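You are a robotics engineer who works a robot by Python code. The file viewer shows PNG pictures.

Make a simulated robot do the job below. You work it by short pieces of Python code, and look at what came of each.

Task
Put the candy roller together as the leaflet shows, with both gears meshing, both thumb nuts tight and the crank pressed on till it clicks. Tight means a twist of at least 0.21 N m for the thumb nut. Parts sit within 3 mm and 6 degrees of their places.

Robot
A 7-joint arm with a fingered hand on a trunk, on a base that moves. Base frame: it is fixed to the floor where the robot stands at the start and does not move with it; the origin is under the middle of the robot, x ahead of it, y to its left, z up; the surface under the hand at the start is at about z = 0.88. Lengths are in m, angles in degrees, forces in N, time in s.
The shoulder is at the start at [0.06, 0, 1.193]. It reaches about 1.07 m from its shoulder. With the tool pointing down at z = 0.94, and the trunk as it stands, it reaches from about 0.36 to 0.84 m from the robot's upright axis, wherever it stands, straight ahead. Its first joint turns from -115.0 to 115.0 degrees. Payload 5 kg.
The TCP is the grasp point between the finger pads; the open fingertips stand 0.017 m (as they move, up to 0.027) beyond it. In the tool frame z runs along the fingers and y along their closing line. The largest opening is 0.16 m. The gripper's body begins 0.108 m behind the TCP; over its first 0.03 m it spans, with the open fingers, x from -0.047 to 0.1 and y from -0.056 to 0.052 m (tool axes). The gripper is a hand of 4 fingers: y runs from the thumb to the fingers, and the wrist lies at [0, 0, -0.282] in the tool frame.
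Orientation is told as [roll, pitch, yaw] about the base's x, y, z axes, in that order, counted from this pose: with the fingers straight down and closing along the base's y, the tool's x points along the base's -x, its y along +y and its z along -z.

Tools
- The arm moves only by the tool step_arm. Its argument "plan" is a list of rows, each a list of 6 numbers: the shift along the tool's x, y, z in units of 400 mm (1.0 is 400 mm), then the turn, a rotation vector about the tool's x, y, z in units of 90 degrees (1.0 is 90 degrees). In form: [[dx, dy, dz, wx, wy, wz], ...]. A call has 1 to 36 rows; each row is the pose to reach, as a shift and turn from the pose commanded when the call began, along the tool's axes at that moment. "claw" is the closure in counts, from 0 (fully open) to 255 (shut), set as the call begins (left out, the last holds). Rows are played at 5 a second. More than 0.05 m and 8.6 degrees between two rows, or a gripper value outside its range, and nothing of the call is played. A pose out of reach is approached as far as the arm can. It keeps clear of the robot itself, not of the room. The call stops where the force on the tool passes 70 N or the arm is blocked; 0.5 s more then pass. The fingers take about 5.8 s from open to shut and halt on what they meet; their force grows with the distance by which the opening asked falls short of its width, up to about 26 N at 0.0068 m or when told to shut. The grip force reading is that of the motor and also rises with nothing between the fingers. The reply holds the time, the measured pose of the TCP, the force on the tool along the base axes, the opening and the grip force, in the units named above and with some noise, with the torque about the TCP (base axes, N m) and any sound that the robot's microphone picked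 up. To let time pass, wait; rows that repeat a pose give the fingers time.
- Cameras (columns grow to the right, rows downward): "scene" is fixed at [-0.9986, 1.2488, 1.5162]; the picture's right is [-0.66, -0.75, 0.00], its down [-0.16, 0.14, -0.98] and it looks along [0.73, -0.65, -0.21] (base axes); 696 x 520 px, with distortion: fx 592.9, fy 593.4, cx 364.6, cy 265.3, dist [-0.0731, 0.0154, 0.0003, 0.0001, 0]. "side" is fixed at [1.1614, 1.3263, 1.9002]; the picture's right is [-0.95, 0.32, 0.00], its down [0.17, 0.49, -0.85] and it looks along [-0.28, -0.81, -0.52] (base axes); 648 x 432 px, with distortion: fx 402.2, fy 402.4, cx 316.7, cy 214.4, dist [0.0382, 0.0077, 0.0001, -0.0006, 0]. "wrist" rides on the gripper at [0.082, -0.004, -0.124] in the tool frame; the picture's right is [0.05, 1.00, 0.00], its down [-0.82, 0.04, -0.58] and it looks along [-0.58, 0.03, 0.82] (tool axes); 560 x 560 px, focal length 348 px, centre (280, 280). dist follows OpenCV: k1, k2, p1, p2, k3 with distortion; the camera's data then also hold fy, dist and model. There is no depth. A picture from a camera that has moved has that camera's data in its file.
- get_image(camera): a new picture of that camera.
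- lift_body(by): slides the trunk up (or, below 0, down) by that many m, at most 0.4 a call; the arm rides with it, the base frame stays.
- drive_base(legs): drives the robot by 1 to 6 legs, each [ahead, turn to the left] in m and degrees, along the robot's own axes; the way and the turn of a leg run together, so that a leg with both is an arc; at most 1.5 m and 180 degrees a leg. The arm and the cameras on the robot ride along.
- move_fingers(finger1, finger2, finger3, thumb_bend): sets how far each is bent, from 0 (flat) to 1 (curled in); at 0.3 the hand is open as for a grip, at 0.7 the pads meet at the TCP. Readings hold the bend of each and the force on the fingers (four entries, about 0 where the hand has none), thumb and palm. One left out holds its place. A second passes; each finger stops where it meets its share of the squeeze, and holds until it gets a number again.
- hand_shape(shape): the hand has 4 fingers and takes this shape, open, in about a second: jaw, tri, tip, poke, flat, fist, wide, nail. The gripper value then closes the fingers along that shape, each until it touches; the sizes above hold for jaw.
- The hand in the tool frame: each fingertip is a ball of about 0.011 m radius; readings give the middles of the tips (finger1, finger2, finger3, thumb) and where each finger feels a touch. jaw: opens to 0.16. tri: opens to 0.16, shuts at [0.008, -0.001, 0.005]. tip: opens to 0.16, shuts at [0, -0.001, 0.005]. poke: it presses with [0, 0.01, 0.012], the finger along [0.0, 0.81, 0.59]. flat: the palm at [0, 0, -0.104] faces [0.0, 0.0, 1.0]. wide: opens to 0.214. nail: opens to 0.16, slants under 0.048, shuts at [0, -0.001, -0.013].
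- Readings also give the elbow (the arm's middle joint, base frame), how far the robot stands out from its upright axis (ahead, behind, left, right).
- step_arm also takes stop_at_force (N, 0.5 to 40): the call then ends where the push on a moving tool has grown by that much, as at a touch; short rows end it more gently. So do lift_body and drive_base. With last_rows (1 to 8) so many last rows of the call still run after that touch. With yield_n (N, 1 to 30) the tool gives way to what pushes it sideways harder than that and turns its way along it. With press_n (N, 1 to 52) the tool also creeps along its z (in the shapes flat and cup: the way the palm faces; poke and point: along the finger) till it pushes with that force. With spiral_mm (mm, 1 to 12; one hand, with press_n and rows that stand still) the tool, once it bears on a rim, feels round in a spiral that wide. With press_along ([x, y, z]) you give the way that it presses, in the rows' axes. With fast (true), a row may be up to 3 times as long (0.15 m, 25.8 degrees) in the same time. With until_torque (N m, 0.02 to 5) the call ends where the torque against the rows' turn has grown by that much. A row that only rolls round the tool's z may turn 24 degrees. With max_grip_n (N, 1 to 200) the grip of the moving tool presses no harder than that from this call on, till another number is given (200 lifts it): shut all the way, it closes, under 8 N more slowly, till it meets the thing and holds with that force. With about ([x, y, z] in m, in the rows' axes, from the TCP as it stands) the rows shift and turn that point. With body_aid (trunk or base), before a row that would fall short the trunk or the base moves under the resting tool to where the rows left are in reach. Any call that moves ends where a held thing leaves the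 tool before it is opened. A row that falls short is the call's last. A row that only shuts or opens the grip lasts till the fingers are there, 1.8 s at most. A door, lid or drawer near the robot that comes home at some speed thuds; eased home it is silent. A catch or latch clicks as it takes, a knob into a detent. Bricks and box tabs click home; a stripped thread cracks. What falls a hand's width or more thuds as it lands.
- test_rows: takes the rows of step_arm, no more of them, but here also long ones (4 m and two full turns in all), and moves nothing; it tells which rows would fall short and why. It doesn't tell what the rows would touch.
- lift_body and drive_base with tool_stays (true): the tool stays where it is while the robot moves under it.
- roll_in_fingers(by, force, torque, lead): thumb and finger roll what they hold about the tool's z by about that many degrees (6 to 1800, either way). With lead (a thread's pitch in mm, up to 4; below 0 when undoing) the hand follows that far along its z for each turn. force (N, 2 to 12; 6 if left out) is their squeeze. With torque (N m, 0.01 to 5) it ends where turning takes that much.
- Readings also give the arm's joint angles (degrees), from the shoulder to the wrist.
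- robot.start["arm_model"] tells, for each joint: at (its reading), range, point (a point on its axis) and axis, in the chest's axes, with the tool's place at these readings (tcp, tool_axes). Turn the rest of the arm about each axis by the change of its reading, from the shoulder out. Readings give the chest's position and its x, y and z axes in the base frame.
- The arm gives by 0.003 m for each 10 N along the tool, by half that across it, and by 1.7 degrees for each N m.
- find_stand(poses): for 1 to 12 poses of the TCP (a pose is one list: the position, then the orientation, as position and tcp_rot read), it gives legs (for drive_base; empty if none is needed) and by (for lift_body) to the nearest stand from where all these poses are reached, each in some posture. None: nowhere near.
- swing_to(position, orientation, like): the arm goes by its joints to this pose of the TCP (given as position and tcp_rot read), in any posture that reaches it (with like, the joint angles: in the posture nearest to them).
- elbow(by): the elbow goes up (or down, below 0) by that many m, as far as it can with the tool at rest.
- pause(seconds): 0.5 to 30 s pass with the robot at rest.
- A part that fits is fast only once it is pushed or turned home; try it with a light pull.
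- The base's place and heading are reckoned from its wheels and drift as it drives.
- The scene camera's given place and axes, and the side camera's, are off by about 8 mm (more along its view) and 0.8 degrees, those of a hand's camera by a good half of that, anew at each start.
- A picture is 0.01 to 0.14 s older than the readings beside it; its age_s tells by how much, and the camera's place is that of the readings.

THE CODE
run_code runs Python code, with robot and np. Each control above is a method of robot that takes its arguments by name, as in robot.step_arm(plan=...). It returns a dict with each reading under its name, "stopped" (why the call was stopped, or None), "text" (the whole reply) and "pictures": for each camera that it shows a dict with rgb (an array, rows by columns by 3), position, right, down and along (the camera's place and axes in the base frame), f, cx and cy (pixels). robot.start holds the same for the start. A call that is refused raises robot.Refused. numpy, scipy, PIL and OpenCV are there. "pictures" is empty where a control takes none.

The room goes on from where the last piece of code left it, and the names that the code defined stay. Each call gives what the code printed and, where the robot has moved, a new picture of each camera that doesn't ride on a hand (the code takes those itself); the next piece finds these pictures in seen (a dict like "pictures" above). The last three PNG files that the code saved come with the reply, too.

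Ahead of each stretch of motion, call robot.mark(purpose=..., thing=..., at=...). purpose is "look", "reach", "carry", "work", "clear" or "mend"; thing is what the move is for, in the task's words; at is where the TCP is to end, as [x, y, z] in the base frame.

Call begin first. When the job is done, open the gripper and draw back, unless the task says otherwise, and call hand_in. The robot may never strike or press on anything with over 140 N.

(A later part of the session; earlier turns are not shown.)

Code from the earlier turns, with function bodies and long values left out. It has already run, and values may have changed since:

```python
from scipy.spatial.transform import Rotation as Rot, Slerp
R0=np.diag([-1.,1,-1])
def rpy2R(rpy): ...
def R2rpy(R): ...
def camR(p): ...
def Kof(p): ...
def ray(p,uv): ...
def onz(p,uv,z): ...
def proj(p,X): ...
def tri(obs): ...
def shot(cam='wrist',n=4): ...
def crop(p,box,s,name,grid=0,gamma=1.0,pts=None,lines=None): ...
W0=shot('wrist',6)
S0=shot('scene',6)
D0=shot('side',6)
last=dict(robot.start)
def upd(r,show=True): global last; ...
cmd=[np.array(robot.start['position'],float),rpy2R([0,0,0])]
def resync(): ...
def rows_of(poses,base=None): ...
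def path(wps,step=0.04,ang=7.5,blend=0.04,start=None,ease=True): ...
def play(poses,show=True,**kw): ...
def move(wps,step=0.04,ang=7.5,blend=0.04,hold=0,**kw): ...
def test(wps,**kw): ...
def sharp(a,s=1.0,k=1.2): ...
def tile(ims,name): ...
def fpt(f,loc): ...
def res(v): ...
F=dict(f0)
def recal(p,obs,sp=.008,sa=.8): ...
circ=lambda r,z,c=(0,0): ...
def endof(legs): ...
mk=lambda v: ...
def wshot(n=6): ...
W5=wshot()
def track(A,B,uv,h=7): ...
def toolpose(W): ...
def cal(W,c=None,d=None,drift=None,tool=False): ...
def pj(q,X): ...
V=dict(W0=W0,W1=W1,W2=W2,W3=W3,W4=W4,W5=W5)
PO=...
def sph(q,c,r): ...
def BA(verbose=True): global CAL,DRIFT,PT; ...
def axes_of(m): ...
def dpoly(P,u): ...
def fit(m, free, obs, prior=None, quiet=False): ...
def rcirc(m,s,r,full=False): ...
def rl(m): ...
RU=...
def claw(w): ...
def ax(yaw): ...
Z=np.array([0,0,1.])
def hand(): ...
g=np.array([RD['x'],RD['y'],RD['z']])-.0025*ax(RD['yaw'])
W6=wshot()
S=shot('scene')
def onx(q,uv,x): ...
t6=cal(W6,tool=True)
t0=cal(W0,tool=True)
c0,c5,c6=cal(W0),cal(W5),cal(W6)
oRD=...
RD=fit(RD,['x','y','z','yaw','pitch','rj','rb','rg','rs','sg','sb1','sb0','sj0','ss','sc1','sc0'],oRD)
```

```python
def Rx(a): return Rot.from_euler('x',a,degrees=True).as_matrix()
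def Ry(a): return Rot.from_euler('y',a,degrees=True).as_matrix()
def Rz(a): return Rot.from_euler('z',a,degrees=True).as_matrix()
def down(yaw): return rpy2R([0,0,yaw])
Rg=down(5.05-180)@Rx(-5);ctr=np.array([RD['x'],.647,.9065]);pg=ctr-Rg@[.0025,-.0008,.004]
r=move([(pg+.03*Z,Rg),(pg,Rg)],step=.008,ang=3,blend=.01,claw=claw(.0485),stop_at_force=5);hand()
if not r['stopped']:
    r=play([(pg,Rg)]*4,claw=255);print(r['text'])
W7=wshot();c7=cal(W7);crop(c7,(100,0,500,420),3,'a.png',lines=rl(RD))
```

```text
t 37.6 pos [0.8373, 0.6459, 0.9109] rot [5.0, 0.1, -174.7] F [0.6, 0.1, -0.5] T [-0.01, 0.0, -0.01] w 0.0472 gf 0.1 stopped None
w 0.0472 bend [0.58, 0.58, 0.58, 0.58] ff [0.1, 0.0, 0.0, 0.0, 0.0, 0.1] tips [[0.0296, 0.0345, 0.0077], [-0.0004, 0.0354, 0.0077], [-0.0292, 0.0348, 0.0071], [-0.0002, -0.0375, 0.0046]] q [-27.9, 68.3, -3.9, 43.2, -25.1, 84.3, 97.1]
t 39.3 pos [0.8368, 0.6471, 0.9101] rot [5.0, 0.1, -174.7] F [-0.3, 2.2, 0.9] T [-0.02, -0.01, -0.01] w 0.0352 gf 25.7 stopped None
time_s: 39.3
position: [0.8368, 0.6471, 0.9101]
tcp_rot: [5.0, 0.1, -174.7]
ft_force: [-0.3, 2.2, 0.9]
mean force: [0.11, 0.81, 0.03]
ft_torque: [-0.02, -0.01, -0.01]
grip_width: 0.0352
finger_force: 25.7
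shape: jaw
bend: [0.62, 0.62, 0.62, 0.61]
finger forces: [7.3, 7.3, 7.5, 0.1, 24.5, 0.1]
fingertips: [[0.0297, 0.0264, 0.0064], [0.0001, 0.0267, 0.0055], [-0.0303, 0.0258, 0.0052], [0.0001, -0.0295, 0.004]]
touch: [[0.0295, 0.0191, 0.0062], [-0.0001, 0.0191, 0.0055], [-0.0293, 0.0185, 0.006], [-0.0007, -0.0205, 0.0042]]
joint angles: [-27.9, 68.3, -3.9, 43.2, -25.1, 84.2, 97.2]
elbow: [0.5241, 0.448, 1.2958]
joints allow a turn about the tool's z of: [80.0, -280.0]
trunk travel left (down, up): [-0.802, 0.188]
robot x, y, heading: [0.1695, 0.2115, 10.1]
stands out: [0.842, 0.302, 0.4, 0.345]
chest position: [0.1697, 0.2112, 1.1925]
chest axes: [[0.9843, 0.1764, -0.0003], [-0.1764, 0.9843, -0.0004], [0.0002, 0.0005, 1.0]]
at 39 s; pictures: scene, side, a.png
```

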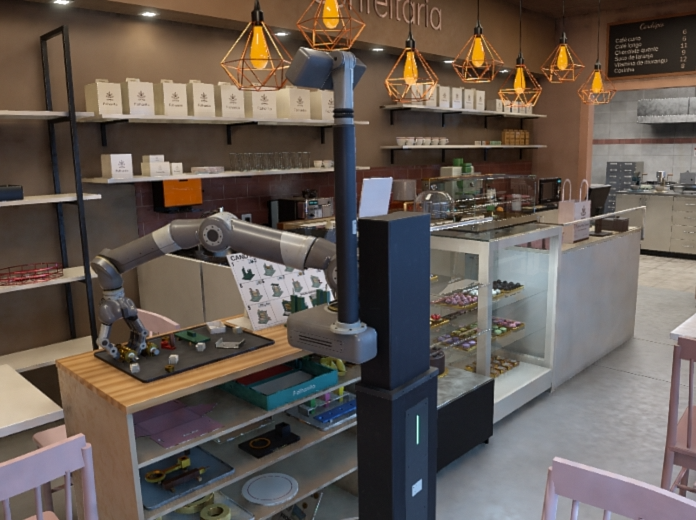

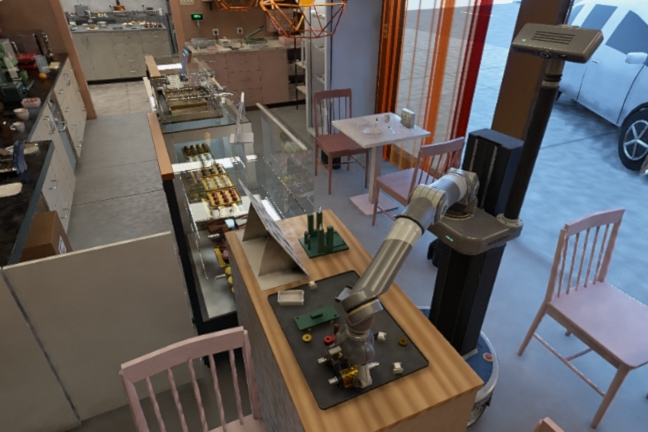

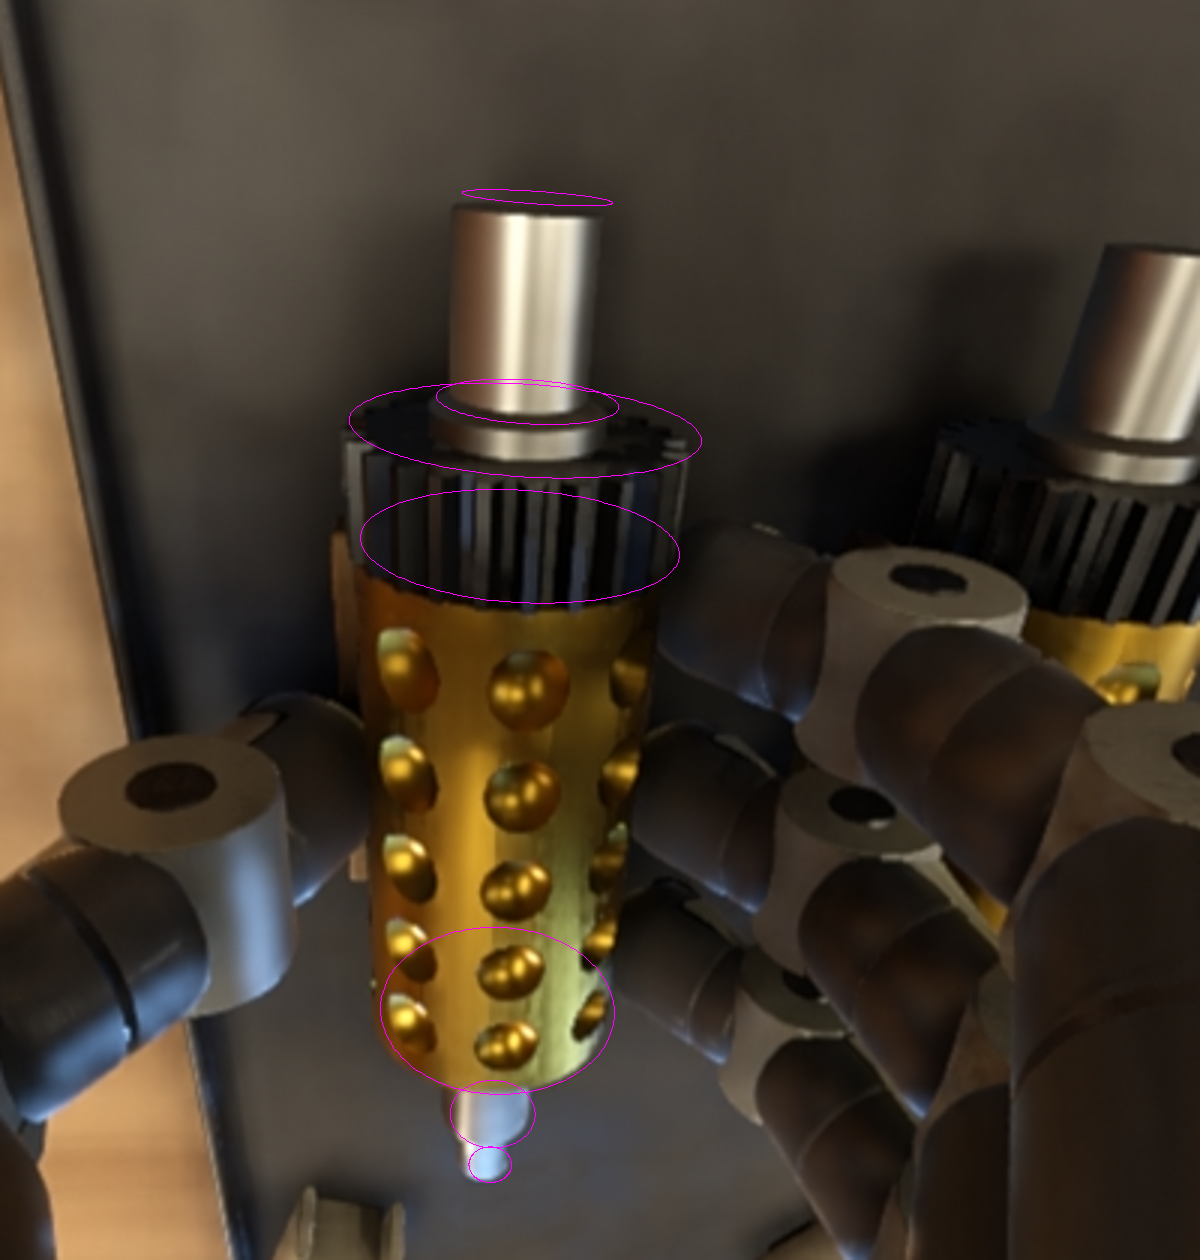

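```python
def fc(z,dx=0,dy=0): return fpt(F,(dx,dy,z))
off=np.array([.002,-.001,.005]);Rp=down(F['yaw']-90)@Rx(-25)
robot.mark(purpose='carry',thing='drive roller',at=list(map(float,fc(.9345)-Rp@off)))
ps=path([(pg+.03*Z,Rg)],step=.012,ease=False)
ps+=path([(pg+[-.01,-.01,.12],Rg),([.715,.16,1.10],down(-100)@Rx(-22)),(fc(1.095)-Rp@off,Rp),(fc(1.045)-Rp@off,Rp)],start=ps[-1],blend=.035,step=.035)
r=play(ps);hand();print(r['touch'])
W8=wshot();c8=cal(W8)
def box(x0,x1,y0,y1,z0,z1):
    a=lambda z:[(x0,y0,z),(x1,y0,z),(x1,y1,z),(x0,y1,z),(x0,y0,z)]
    return [a(z0),a(z1)]+[[(x,y,z0),(x,y,z1)] for x in(x0,x1) for y in(y0,y1)]
def flines():
    L=[]
    for sy in(1,-1):
        for sx in(1,-1): L+=[box(sx*F['xs'],sx*F['xo'],sy*F['yi'],sy*F['yo'],F['zb'],F['zt'])[1]]
        L+=[box(-F['xs'],F['xs'],sy*F['yi'],sy*F['yo'],F['zb'],F['zs'])[1]]
    return [[fpt(F,p) for p in l] for l in L]
crop(c8,(100,30,460,480),3.5,'a.png',lines=flines(),grid=10,gamma=.7)
```

```text
t 44.7 pos [0.7078, 0.0467, 1.1016] rot [24.1, -0.1, -91.3] F [-0.6, 0.5, 0.5] T [-0.01, 0.02, -0.01] w 0.0068 gf 0.1 stopped stopped in row 25: the held thing left the tool; the commanded pose is now the measured one

w 0.0068 bend [0.68, 0.68, 0.68, 0.68] ff [0.0, 0.0, 0.0, 0.0, 0.0, 0.0] tips [[0.0294, 0.0138, 0.0068], [-0.0002, 0.014, 0.006], [-0.0297, 0.0139, 0.0054], [0.0, -0.0154, 0.003]] q [23.3, 4.9, -12.7, 124.0, 12.3, 35.6, -49.9]
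Traceback (most recent call last):
  File "code23", line 7, in <module>
    r=play(ps);hand();print(r['touch'])
                            ~^^^^^^^^^
KeyError: 'touch'
at 45 s; pictures: scene, side
```

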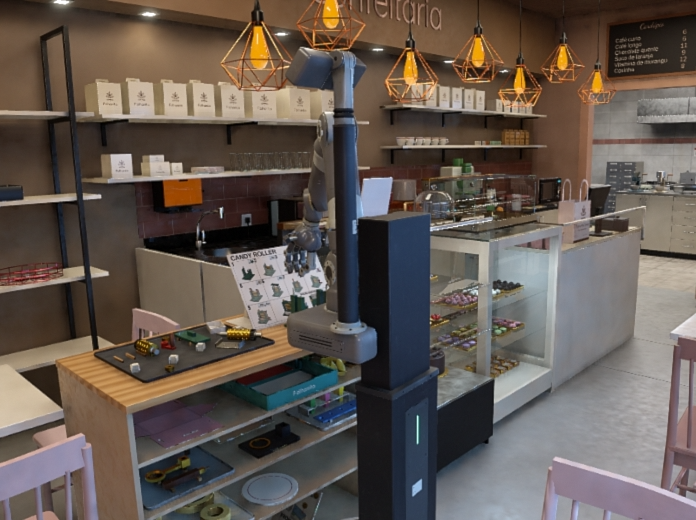

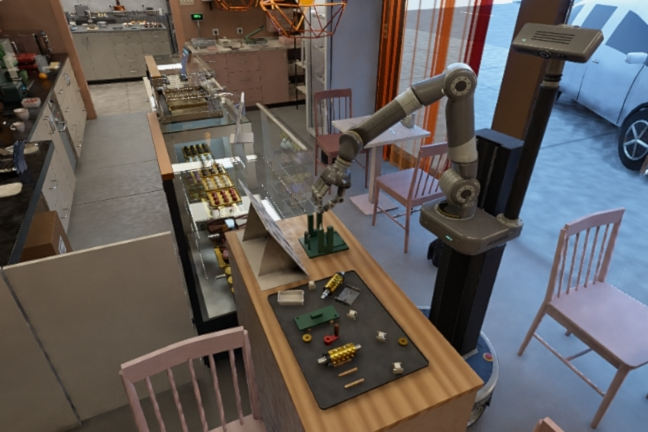

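```python
print(last['text'])
def box(x0,x1,y0,y1,z0,z1):
    a=lambda z:[(x0,y0,z),(x1,y0,z),(x1,y1,z),(x0,y1,z),(x0,y0,z)]
    return [a(z0),a(z1)]+[[(x,y,z0),(x,y,z1)] for x in(x0,x1) for y in(y0,y1)]
def flines():
    L=[]
    for sy in(1,-1):
        for sx in(1,-1): L+=[box(sx*F['xs'],sx*F['xo'],sy*F['yi'],sy*F['yo'],F['zb'],F['zt'])[1]]
        L+=[box(-F['xs'],F['xs'],sy*F['yi'],sy*F['yo'],F['zb'],F['zs'])[1]]
    return [[fpt(F,p) for p in l] for l in L]
W8=wshot();c8=cal(W8);crop(c8,(0,0,560,560),2,'a.png',lines=flines())
D=shot('side',8);S=shot('scene',8)
tile([crop(D0,(270,255,380,335),7,'/tmp/t.jpg',grid=10),crop(D,(270,255,380,335),7,'/tmp/t.jpg',grid=10)],'b.png')
tile([crop(S0,(185,305,285,365),8,'/tmp/t.jpg',grid=10),crop(S,(185,305,285,365),8,'/tmp/t.jpg',grid=10)],'c.png')
```

```text
time_s: 44.7
position: [0.7078, 0.0467, 1.1016]
tcp_rot: [24.1, -0.1, -91.3]
ft_force: [-0.6, 0.5, 0.5]
ft_torque: [-0.01, 0.02, -0.01]
grip_width: 0.0068
finger_force: 0.1
shape: jaw
bend: [0.68, 0.68, 0.68, 0.68]
finger forces: [0.0, 0.0, 0.0, 0.0, 0.0, 0.0]
fingertips: [[0.0294, 0.0138, 0.0068], [-0.0002, 0.014, 0.006], [-0.0297, 0.0139, 0.0054], [0.0, -0.0154, 0.003]]
joint angles: [23.3, 4.9, -12.7, 124.0, 12.3, 35.6, -49.9]
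elbow: [0.2958, 0.1934, 1.5743]
joints allow a turn about the tool's z of: [230.0, -120.0]
trunk travel left (down, up): [-0.801, 0.189]
robot x, y, heading: [0.1695, 0.2115, 10.1]
stands out: [0.552, 0.302, 0.345, 0.345]
chest position: [0.1697, 0.2111, 1.1928]
chest axes: [[0.9843, 0.1763, -0.0002], [-0.1763, 0.9843, -0.0004], [0.0001, 0.0004, 1.0]]
heard: thud
stopped in row 25: the held thing left the tool; the commanded pose is now the measured one
at 45 s; pictures: a.png, b.png, c.png
```

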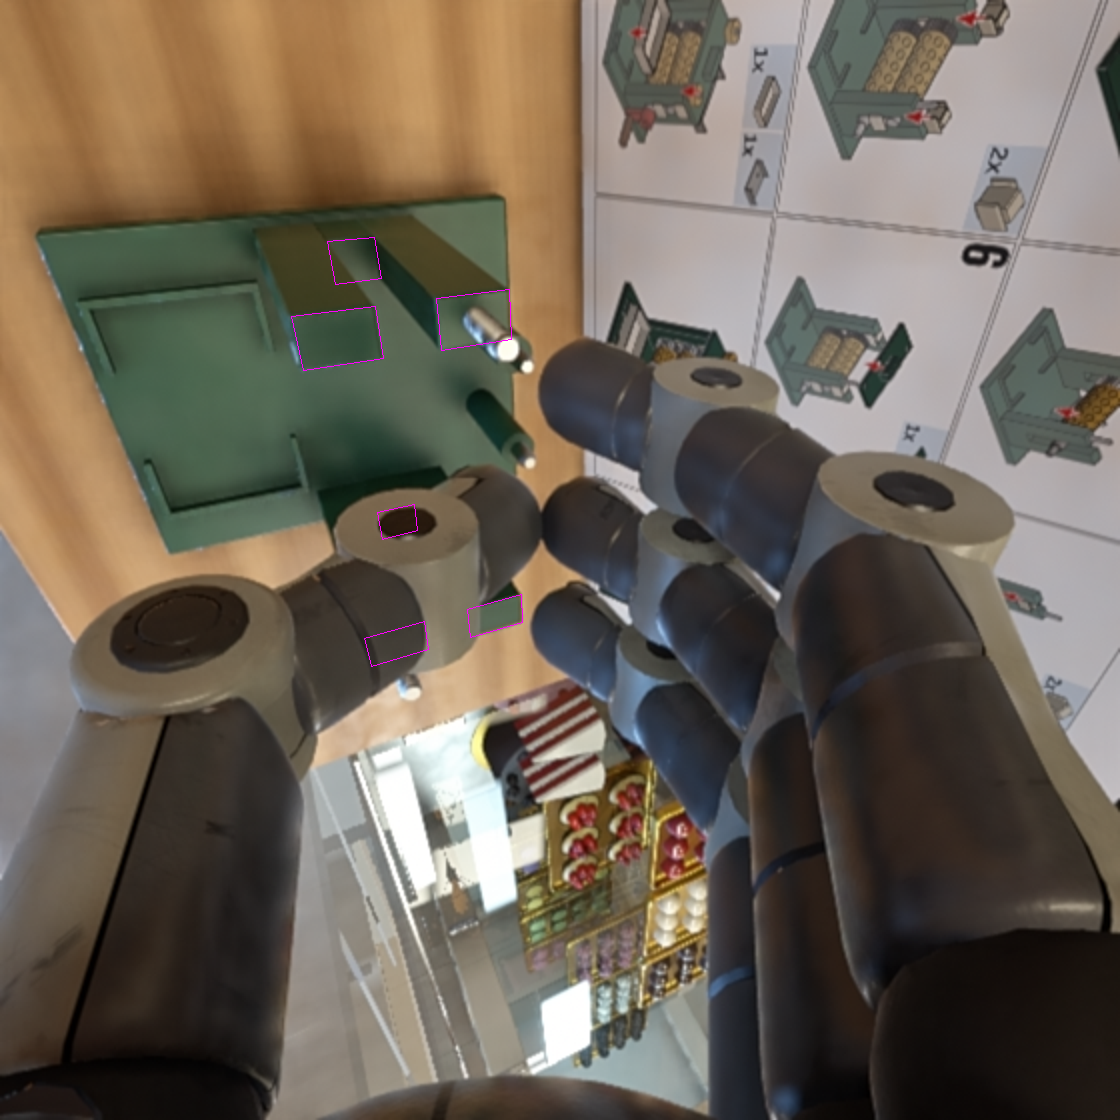

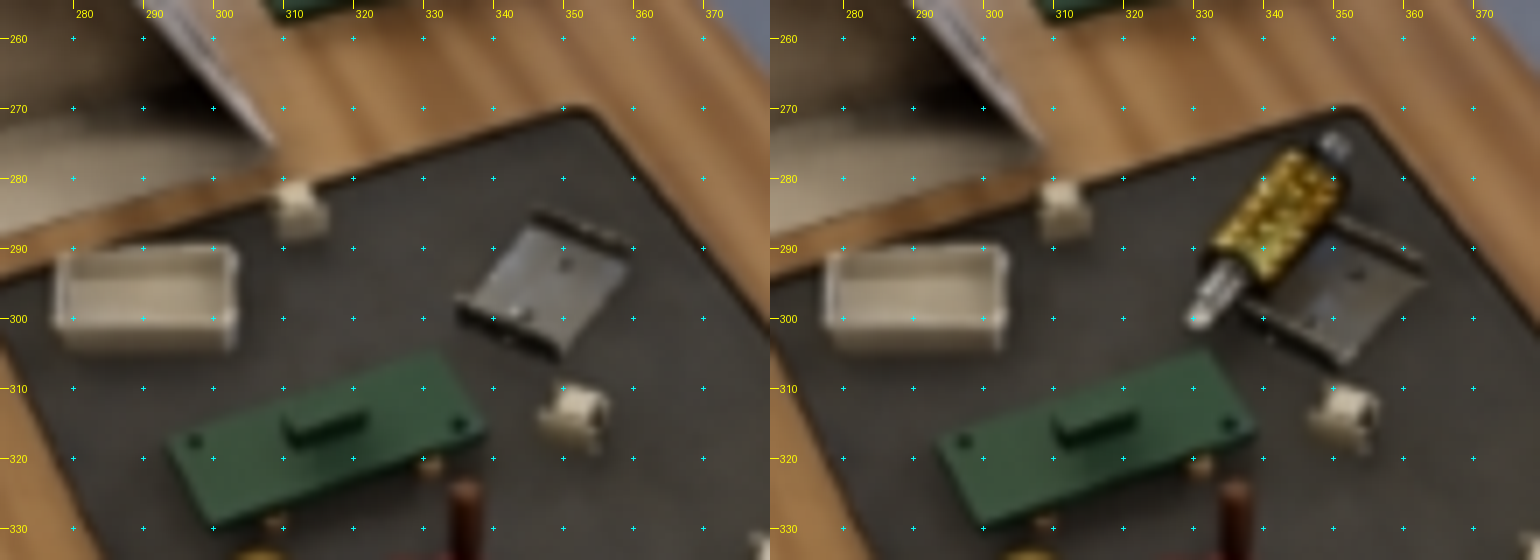

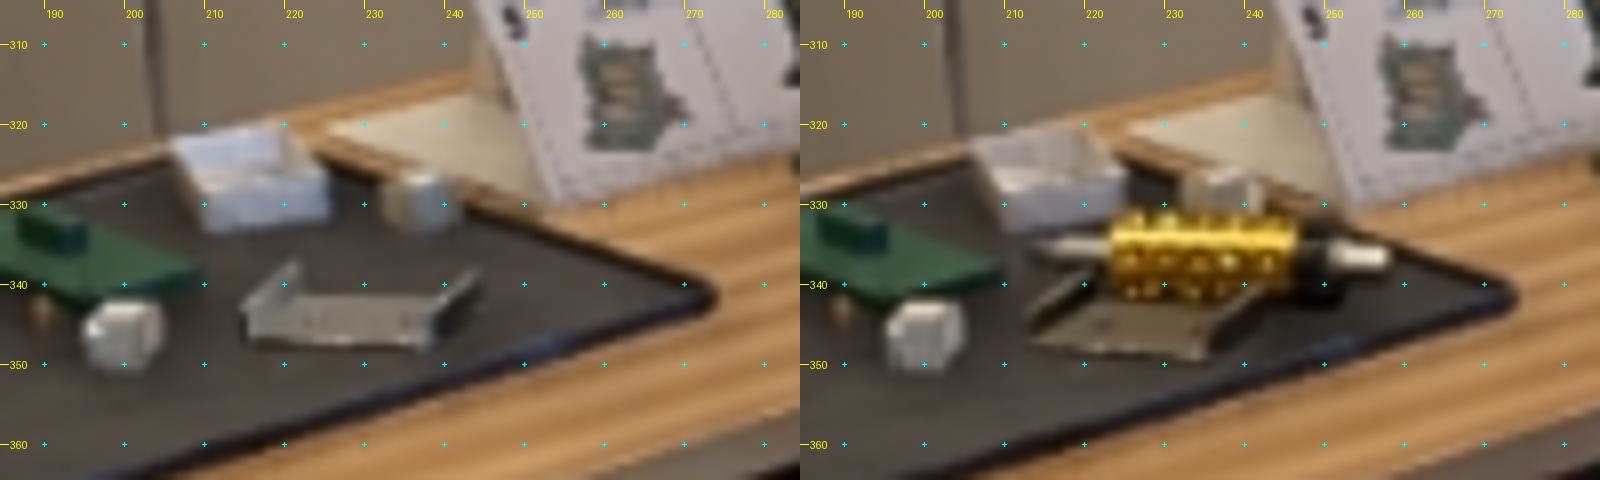

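```python
sA=fpt(F,('xstud','(yi+yo)/2','zstud'));sB=fpt(F,('-xstud','-(yi+yo)/2','zstud'))
Dc=recal(D0,[(sA,(320,223)),(sB,(319.7,206)),(PT['nutA'],(402.3,340.5)),(PT['nutB'],(306.5,337.3)),(PT['leaf'],(308.5,275.5)),(PT['hole1'],(335.2,315.2)),(PT['hole2'],(297.4,317.7)),(PT['ch2'],(350.5,292.3))])
Sc=recal(S0,[(sA,(293,288)),(sB,(326,283.5)),(PT['nutA'],(169,366.7)),(PT['leaf'],(254,330.5))])
a=tri([(Dc,(350.7,274.5)),(Sc,(258,336.5))]);b=tri([(Dc,(330.8,300.3)),(Sc,(213.5,335.3))]);print(a,b)
d=a[0]-b[0];yw=np.degrees(np.arctan2(d[1],d[0]));ctr=a[0]-.07*ax(yw);print(yw,ctr,np.linalg.norm(d))
robot.mark(purpose='mend',thing='drive roller',at=[float(ctr[0]),float(ctr[1]),.911])
Rg=down(yw)
move([([.72,.2,1.09],down(-115)@Rx(-8)),([ctr[0],ctr[1],1.02],Rg),([ctr[0],ctr[1],.975],Rg)],step=.03,claw=claw(.06));hand()
W9=wshot();c9=cal(W9);crop(c9,(130,0,430,400),4,'a.png',grid=10,gamma=.7)
```

```text
[ 0.0015 -0.0027  0.0003 -0.008  -0.5022  0.0816] [ 0.2 -0.3 -0.5  0.3  0.3  0.3 -0.2 -0.3  0.9  0.8 -0.3 -0.2 -0.1 -0.6 -0.3  0.   0.2 -0.3  0.  -0.  -0.6  0.1]
[-0.0006  0.002   0.0043  0.0754 -1.5487 -0.285 ] [ 0.4 -0.3  0.4  0.4 -0.5 -0.1 -0.2 -0.3 -0.1  0.3  0.5  0.1 -1.9 -0.4]
(array([0.6708, 0.2529, 0.9103]), [0.0003, 0.0003]) (array([0.7897, 0.3565, 0.9105]), [0.0005, 0.0005])
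-138.9528654218604 [0.7236 0.2989 0.9103] 0.157674360532805
t 48.1 pos [0.7242, 0.2988, 0.9755] rot [-0.1, 0.0, -138.9] F [0.4, -0.3, 0.4] T [-0.05, 0.03, -0.01] w 0.0597 gf 0.1 stopped None
w 0.0597 bend [0.55, 0.55, 0.55, 0.55] ff [0.0, 0.0, 0.0, 0.1, 0.0, 0.0] tips [[0.0304, 0.0397, 0.0074], [0.0005, 0.0405, 0.006], [-0.0305, 0.0401, 0.0054], [-0.0008, -0.043, 0.004]] q [-5.1, 26.7, -7.6, 111.3, -7.9, 49.3, 40.7]
at 48 s; pictures: scene, side, a.png
```

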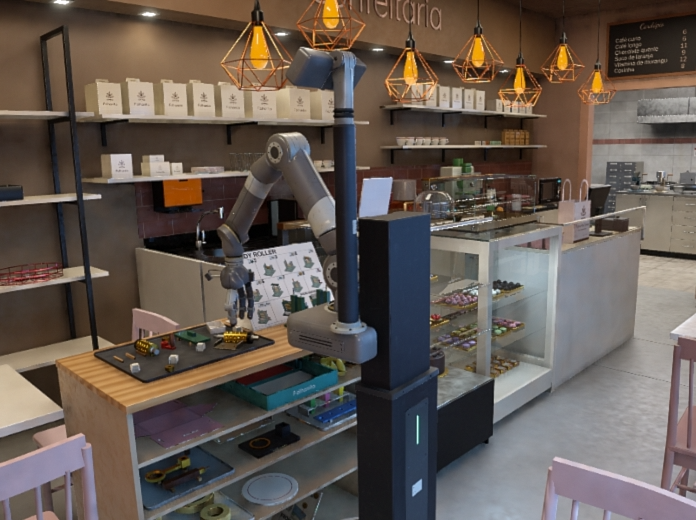

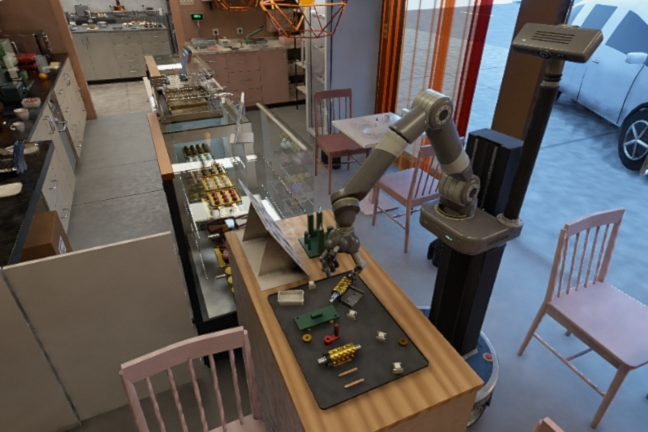

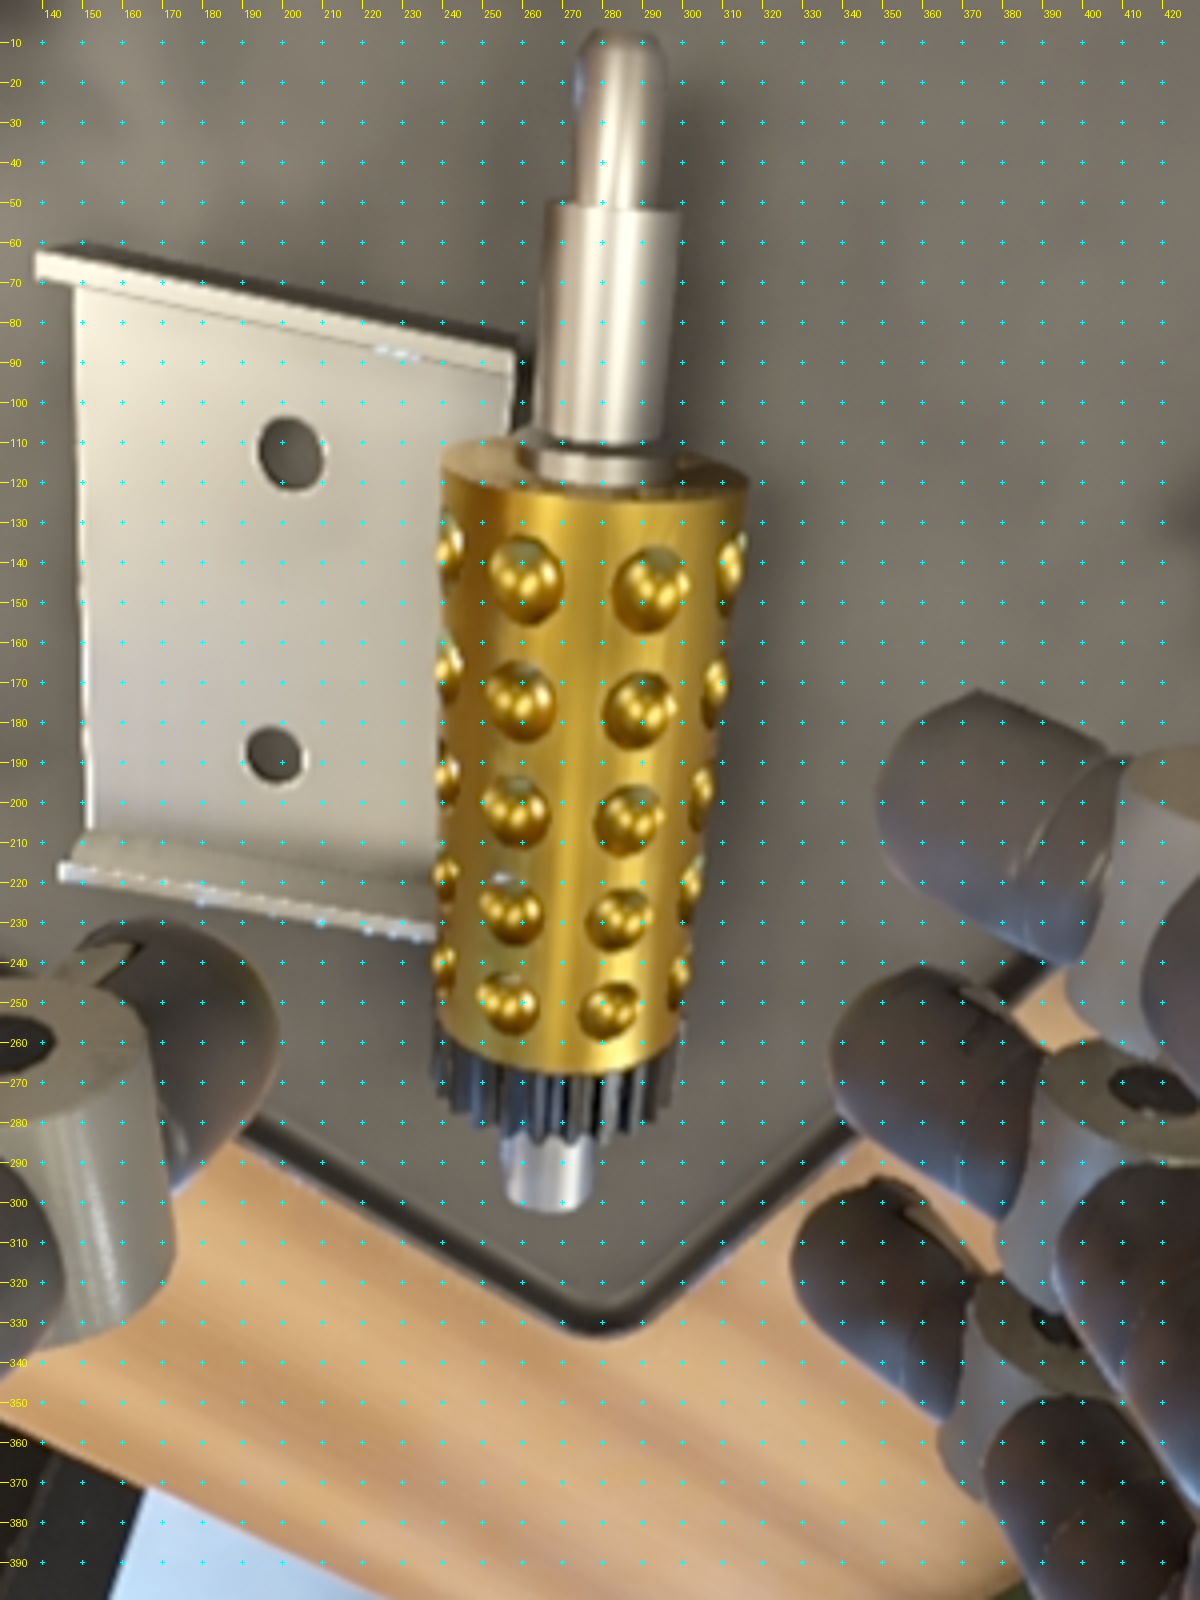

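```python
m=dict(RD);m.update(x=ctr[0],y=ctr[1],z=.907,yaw=yw,pitch=0)
o9=[(c9,'s','rj',[(265.3,53),(299.7,55),(263,100),(296,100),(254.7,288),(278,288)]),(c9,'c',('sj0','rj'),[(282,51.7)]),(c9,'s','rs',[(273.3,40),(294.7,40)]),(c9,'p',('ss',0,0),(285.3,6.8)),
(c9,'c',('sb0','rb'),[(278,124.5),(250,121),(305,124)]),(c9,'c',('sc0','rc'),[(279,113.3)]),(c9,'s','rb',[(239.8,118),(316.5,122),(238.3,250),(300,252)]),(c9,'c',('sb1','rb'),[(268,268)]),(c9,'c',('sg','rg'),[(265,286)]),(c9,'c',('sj1','rj'),[(266,302.7)])]
R9=fit(m,['x','y','z','yaw','pitch'],o9)
R9=fit(m,['x','y','z','yaw','pitch','ss','sc0','rs','sj0','rg'],o9)
print(onz(c9,(202.5,112.7),.889),onz(c9,(198,188.3),.889))
```

```text
x=0.7243(0.0001) y=0.2987(0.0001) z=0.9066(0.0003) yaw=-140.1886(0.0664) pitch=1.2633(0.2147) | rms 1.70 max 6.67
x=0.7242(0.0003) y=0.2987(0.0003) z=0.9062(0.0008) yaw=-140.2029(0.0670) pitch=-0.1245(0.4581) ss=-0.0906(0.0005) sc0=-0.0498(0.0002) rs=0.0049(0.0002) sj0=-0.0745(0.0003) rg=0.0192(0.0005) | rms 0.40 max 1.01
[0.7298 0.3576 0.889 ] [0.6929 0.3335 0.889 ]
at 48 s; pictures: none, as the robot has not moved
```

```python
Rg=down(R9['yaw']);pg=np.array([R9['x'],R9['y'],.9065])-Rg@[-.003,-.001,.002]
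r=move([(pg+.03*Z,Rg),(pg,Rg)],step=.008,ang=3,blend=.01,claw=claw(.052),stop_at_force=5);hand()
def tch(): print('touch',last.get('touch'),'meanF',last.get('mean force'),'heard',last.get('heard'))
if not r['stopped']:
    r=play([(pg,Rg)]*4,claw=255);hand();tch();Wa=wshot()
    r=move([(pg+.01*Z,Rg)],step=.005);hand();tch();Wb=wshot()
    r=upd(robot.pause(seconds=1.5));hand();tch();Wc=wshot()
    tile([crop(W,(150,30,420,410),2.4,'/tmp/t.jpg',grid=20,gamma=.7) for W in(Wa,Wb,Wc)],'a.png')
```

```text
t 51.5 pos [0.7276, 0.2994, 0.9094] rot [0.0, -0.1, -139.9] F [-0.4, -0.7, 0.2] T [0.01, 0.01, 0.03] w 0.0513 gf 0.0 stopped None
w 0.0513 bend [0.57, 0.57, 0.57, 0.57] ff [0.1, 0.0, 0.0, 0.0, 0.0, 0.1] tips [[0.0299, 0.0359, 0.0062], [0.0, 0.0363, 0.0067], [-0.03, 0.036, 0.0071], [-0.0002, -0.0387, 0.0038]] q [-4.5, 34.1, -6.9, 111.5, -3.8, 40.4, 43.0]
t 53.3 pos [0.727, 0.2986, 0.9087] rot [0.1, -0.2, -139.9] F [0.0, 0.3, 0.1] T [-0.03, 0.0, 0.01] w 0.036 gf 26.6 stopped None
w 0.036 bend [0.62, 0.62, 0.62, 0.61] ff [7.7, 7.7, 8.4, 0.1, 23.8, 0.0] tips [[0.03, 0.0266, 0.0064], [-0.0005, 0.0269, 0.0059], [-0.0302, 0.0271, 0.0061], [0.0002, -0.0303, 0.0033]] q [-4.6, 34.2, -6.9, 111.5, -3.8, 40.3, 43.0]
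touch [[0.0296, 0.0196, 0.006], [-0.0003, 0.0197, 0.0061], [-0.0308, 0.0191, 0.006], [0.0, -0.021, 0.0027]] meanF [0.24, -0.36, -0.01] heard None
t 54.6 pos [0.7279, 0.299, 0.9179] rot [0.0, -0.1, -139.9] F [-0.3, 0.0, -10.5] T [-0.02, 0.0, 0.01] w 0.0352 gf 26.3 stopped None
w 0.0352 bend [0.62, 0.62, 0.62, 0.61] ff [7.6, 7.4, 7.6, 0.0, 22.8, 0.0] tips [[0.03, 0.0266, 0.0064], [-0.0005, 0.0269, 0.0059], [-0.0302, 0.0271, 0.0061], [-0.0008, -0.0301, 0.0036]] q [-4.6, 32.9, -7.1, 111.5, -4.3, 41.8, 42.6]
touch [[0.0295, 0.0195, 0.0059], [0.0, 0.019, 0.0055], [-0.0303, 0.019, 0.0064], [-0.0001, -0.0211, 0.0044]] meanF None heard None
t 56.1 pos [0.7283, 0.2991, 0.9174] rot [0.0, -0.1, -139.9] F [0.1, 0.3, -9.6] T [0.0, 0.01, -0.01] w 0.0352 gf 25.9 stopped None
w 0.0352 bend [0.62, 0.62, 0.62, 0.61] ff [7.7, 7.5, 7.9, 0.0, 22.8, 0.0] tips [[0.03, 0.0266, 0.0064], [-0.0005, 0.0269, 0.0059], [-0.0302, 0.0271, 0.0061], [-0.0008, -0.0301, 0.0036]] q [-4.6, 32.9, -7.1, 111.5, -4.3, 41.8, 42.6]
touch [[0.0297, 0.0188, 0.0061], [-0.0005, 0.019, 0.0068], [-0.0295, 0.0191, 0.0054], [0.0, -0.0211, 0.0037]] meanF [-0.06, 0.06, -10.06] heard None
at 56 s; pictures: scene, side, a.png
```

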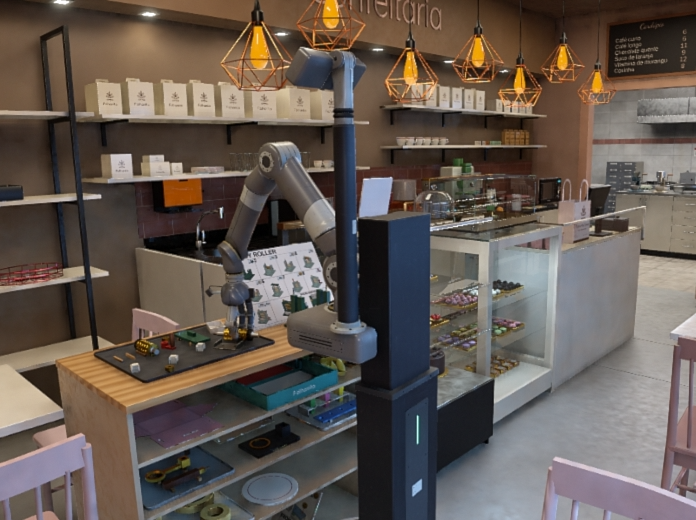

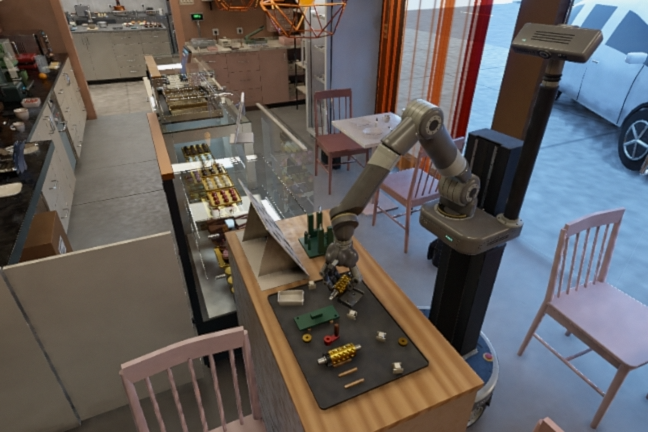

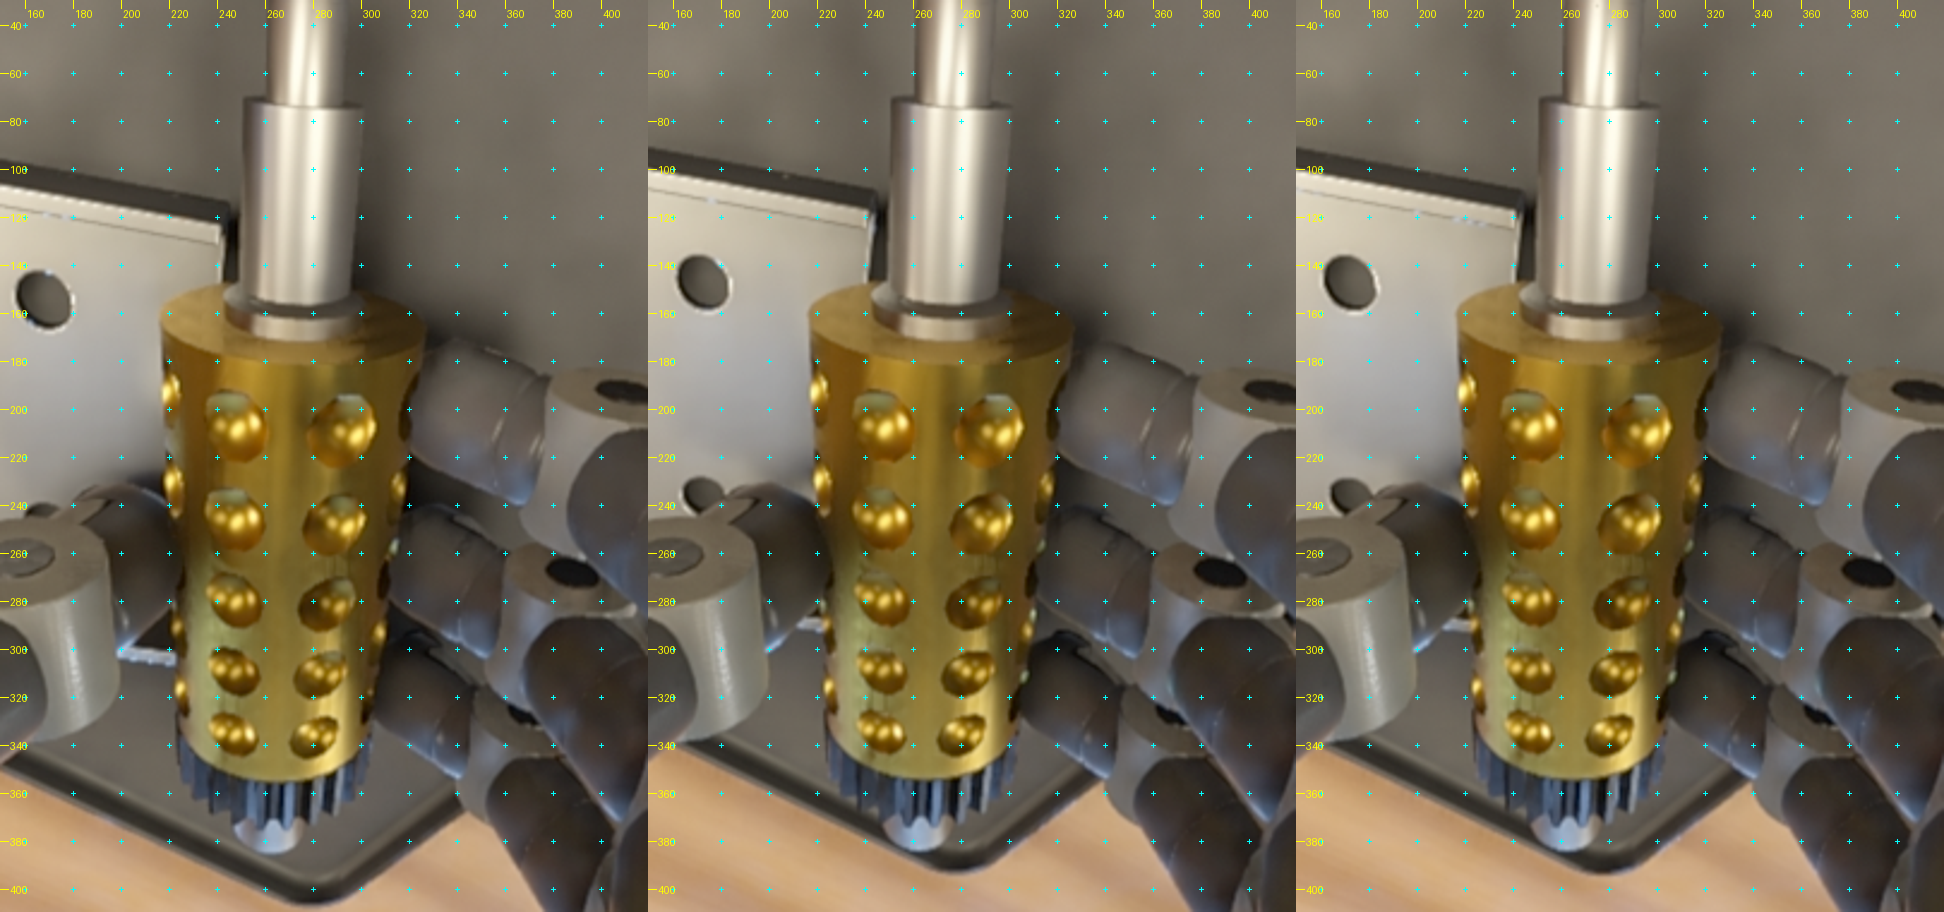

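```python
feat=[(248,207),(291,208),(247,246),(288,247),(247,279),(285,281),(247,309),(283,310),(247,335),(281,336),(251,72),(300,74)]
print((track(Wa,Wb,feat)-feat).T.round(2));print((track(Wb,Wc,feat)-feat).T.round(2))
def upright(W):
    # camera in a frame at the TCP with x=-tool x, y=tool y, z=-tool z
    q=cal(W,tool=True)
    for k in['position','right','down','along']: q[k]=R0@q[k]
    return q
u=upright(Wc);m=dict(R9);m.update(x=.003,y=0,z=-.003,yaw=0,pitch=0,rg=.0203)
H=fit(m,['x','y','z','yaw','pitch'],[(u,'c',('sj0','rj'),[(275,73.3)]),(u,'s','rj',[(250.5,74),(300.5,76),(248.3,145),(296.5,148),(247.5,374),(274,374)]),(u,'c',('sc0','rc'),[(272,162)]),(u,'c',('sb0','rb'),[(271,181.5)]),(u,'s','rb',[(216.3,160),(327,166),(222,325),(304,328)]),(u,'c',('sb1','rb'),[(263,354)]),(u,'c',('sj1','rj'),[(261,384.3)])])
crop(u,(190,50,350,400),3,'a.png',lines=rl(H),gamma=.7)
off=R0@[H['x'],H['y'],H['z']];print(off)
Rp=down(F['yaw']+90)
t=test([(pg+[0,-.05,.08],down(-200)),([.7064,.16,1.075],down(-255)),(fc(1.075)-Rp@off,Rp),(fc(.934)-Rp@off,Rp)])
```

```text
[[-0.12 -0.23 -0.11 -0.18 -0.08 -0.26  0.09 -0.14 -0.13 -0.16 -0.08  0.76]
 [-0.15 -0.02 -0.38 -0.18 -0.57 -0.32 -0.44 -0.63 -0.91 -0.82  0.07  0.13]]
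[[-0.01 -0.06 -0.03 -0.04  0.03 -0.02  0.02 -0.02  0.01 -0.04 -0.06  0.27]
 [ 0.    0.    0.    0.   -0.   -0.02 -0.02 -0.03 -0.01 -0.01 -0.02  0.01]]
x=0.0017(0.0001) y=-0.0014(0.0001) z=-0.0026(0.0002) yaw=-0.5829(0.0572) pitch=0.6788(0.1838) | rms 0.79 max 1.33
[-0.0017 -0.0014  0.0026]
every row is in reach
fingertips at the last pose, as now bent (base frame): [[0.679, -0.032, 0.931], [0.678, -0.002, 0.931], [0.677, 0.028, 0.931], [0.735, 0.0, 0.933]]
at 56 s; pictures: scene, side, a.png
```

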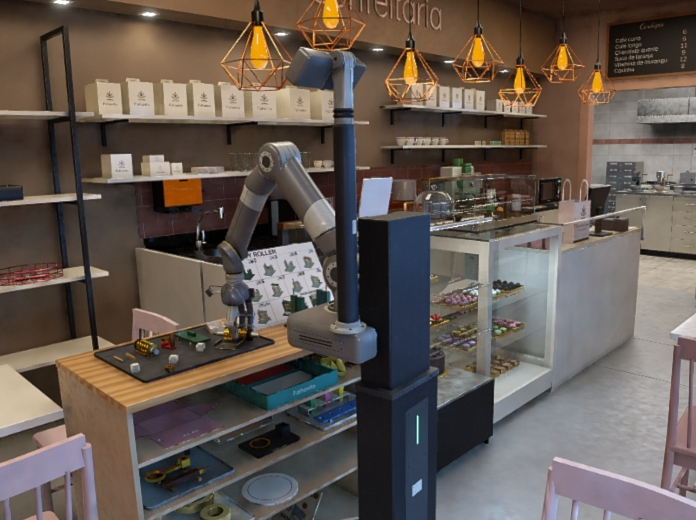

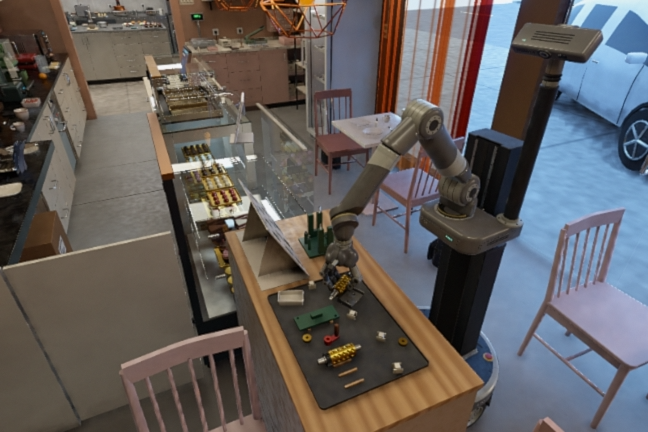

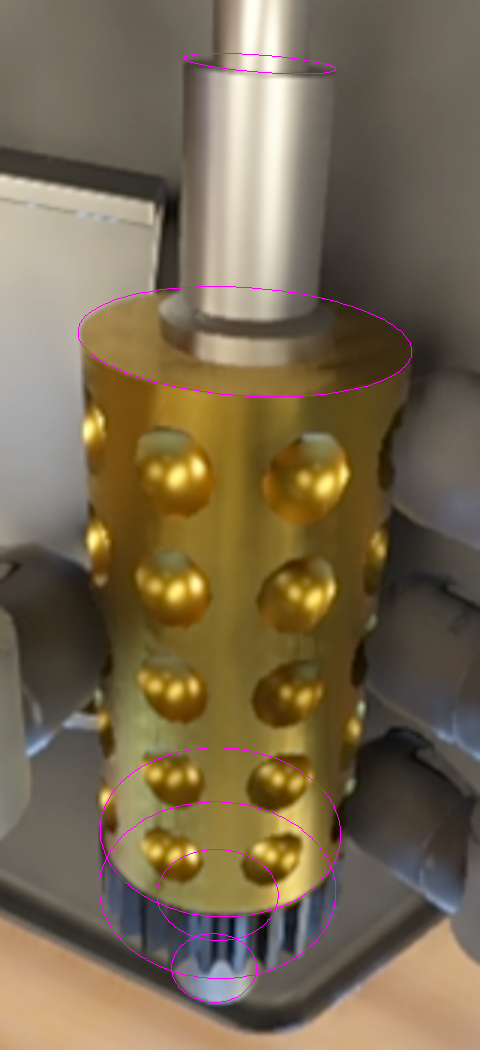

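```python
def smooth(wps,n,blend=.04,start=None):
    ps=[tuple(start or cmd)]+path(wps,step=.001,ang=.25,blend=blend,ease=False,start=start)
    t=np.arange(1,n+1)/n;v=np.minimum(1,np.minimum(t-.5/n,1-t+.5/n)/.25);v=np.sin(v*np.pi/2);s=np.cumsum(v)/v.sum()*(len(ps)-1)
    sl=Slerp(np.arange(len(ps)),Rot.from_matrix(np.array([R for p,R in ps])));P=np.array([p for p,R in ps]);s=np.clip(s,0,len(ps)-1)
    return [(np.array([np.interp(x,np.arange(len(ps)),P[:,j]) for j in range(3)]),sl(x).as_matrix()) for x in s]
Rp=down(F['yaw']+90+.58)
robot.mark(purpose='carry',thing='drive roller',at=list(map(float,fc(.9343)-Rp@off)))
r=play(smooth([(pg+[0,0,.035],Rg),([.705,.25,.955],down(-205)),([.70,.20,.985],Rp)],34,blend=.02));hand();tch()
Wd=wshot();d=(track(Wc,Wd,feat)-feat);print(d.T.round(2))
crop(Wd,(0,0,560,560),1.5,'a.png')
```

```text
t 63.2 pos [0.7011, 0.1992, 0.9855] rot [0.0, -0.3, 92.5] F [0.3, -0.1, -10.0] T [0.0, 0.02, 0.04] w 0.0352 gf 25.9 stopped None
w 0.0352 bend [0.62, 0.62, 0.62, 0.61] ff [7.6, 7.4, 7.9, 0.0, 22.7, 0.1] tips [[0.03, 0.0266, 0.0064], [-0.0005, 0.0269, 0.0059], [-0.0302, 0.0271, 0.0061], [-0.0008, -0.0301, 0.0036]] q [-23.5, 28.6, -43.3, 116.5, 13.9, 53.0, 137.3]
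touch [[0.0297, 0.0186, 0.0064], [-0.0007, 0.0193, 0.006], [-0.0302, 0.019, 0.0066], [-0.0005, -0.0202, 0.0042]] meanF None heard None
[[ -5.    -5.05  -4.5  -27.47  22.45  15.04  40.    -2.56  34.07  -1.69  10.35   0.21]
 [  6.57   7.96   5.64  18.24 -33.24 -15.12 -51.99  -3.35  14.71  -3.91 -27.68 199.74]]
at 63 s; pictures: scene, side, a.png
```

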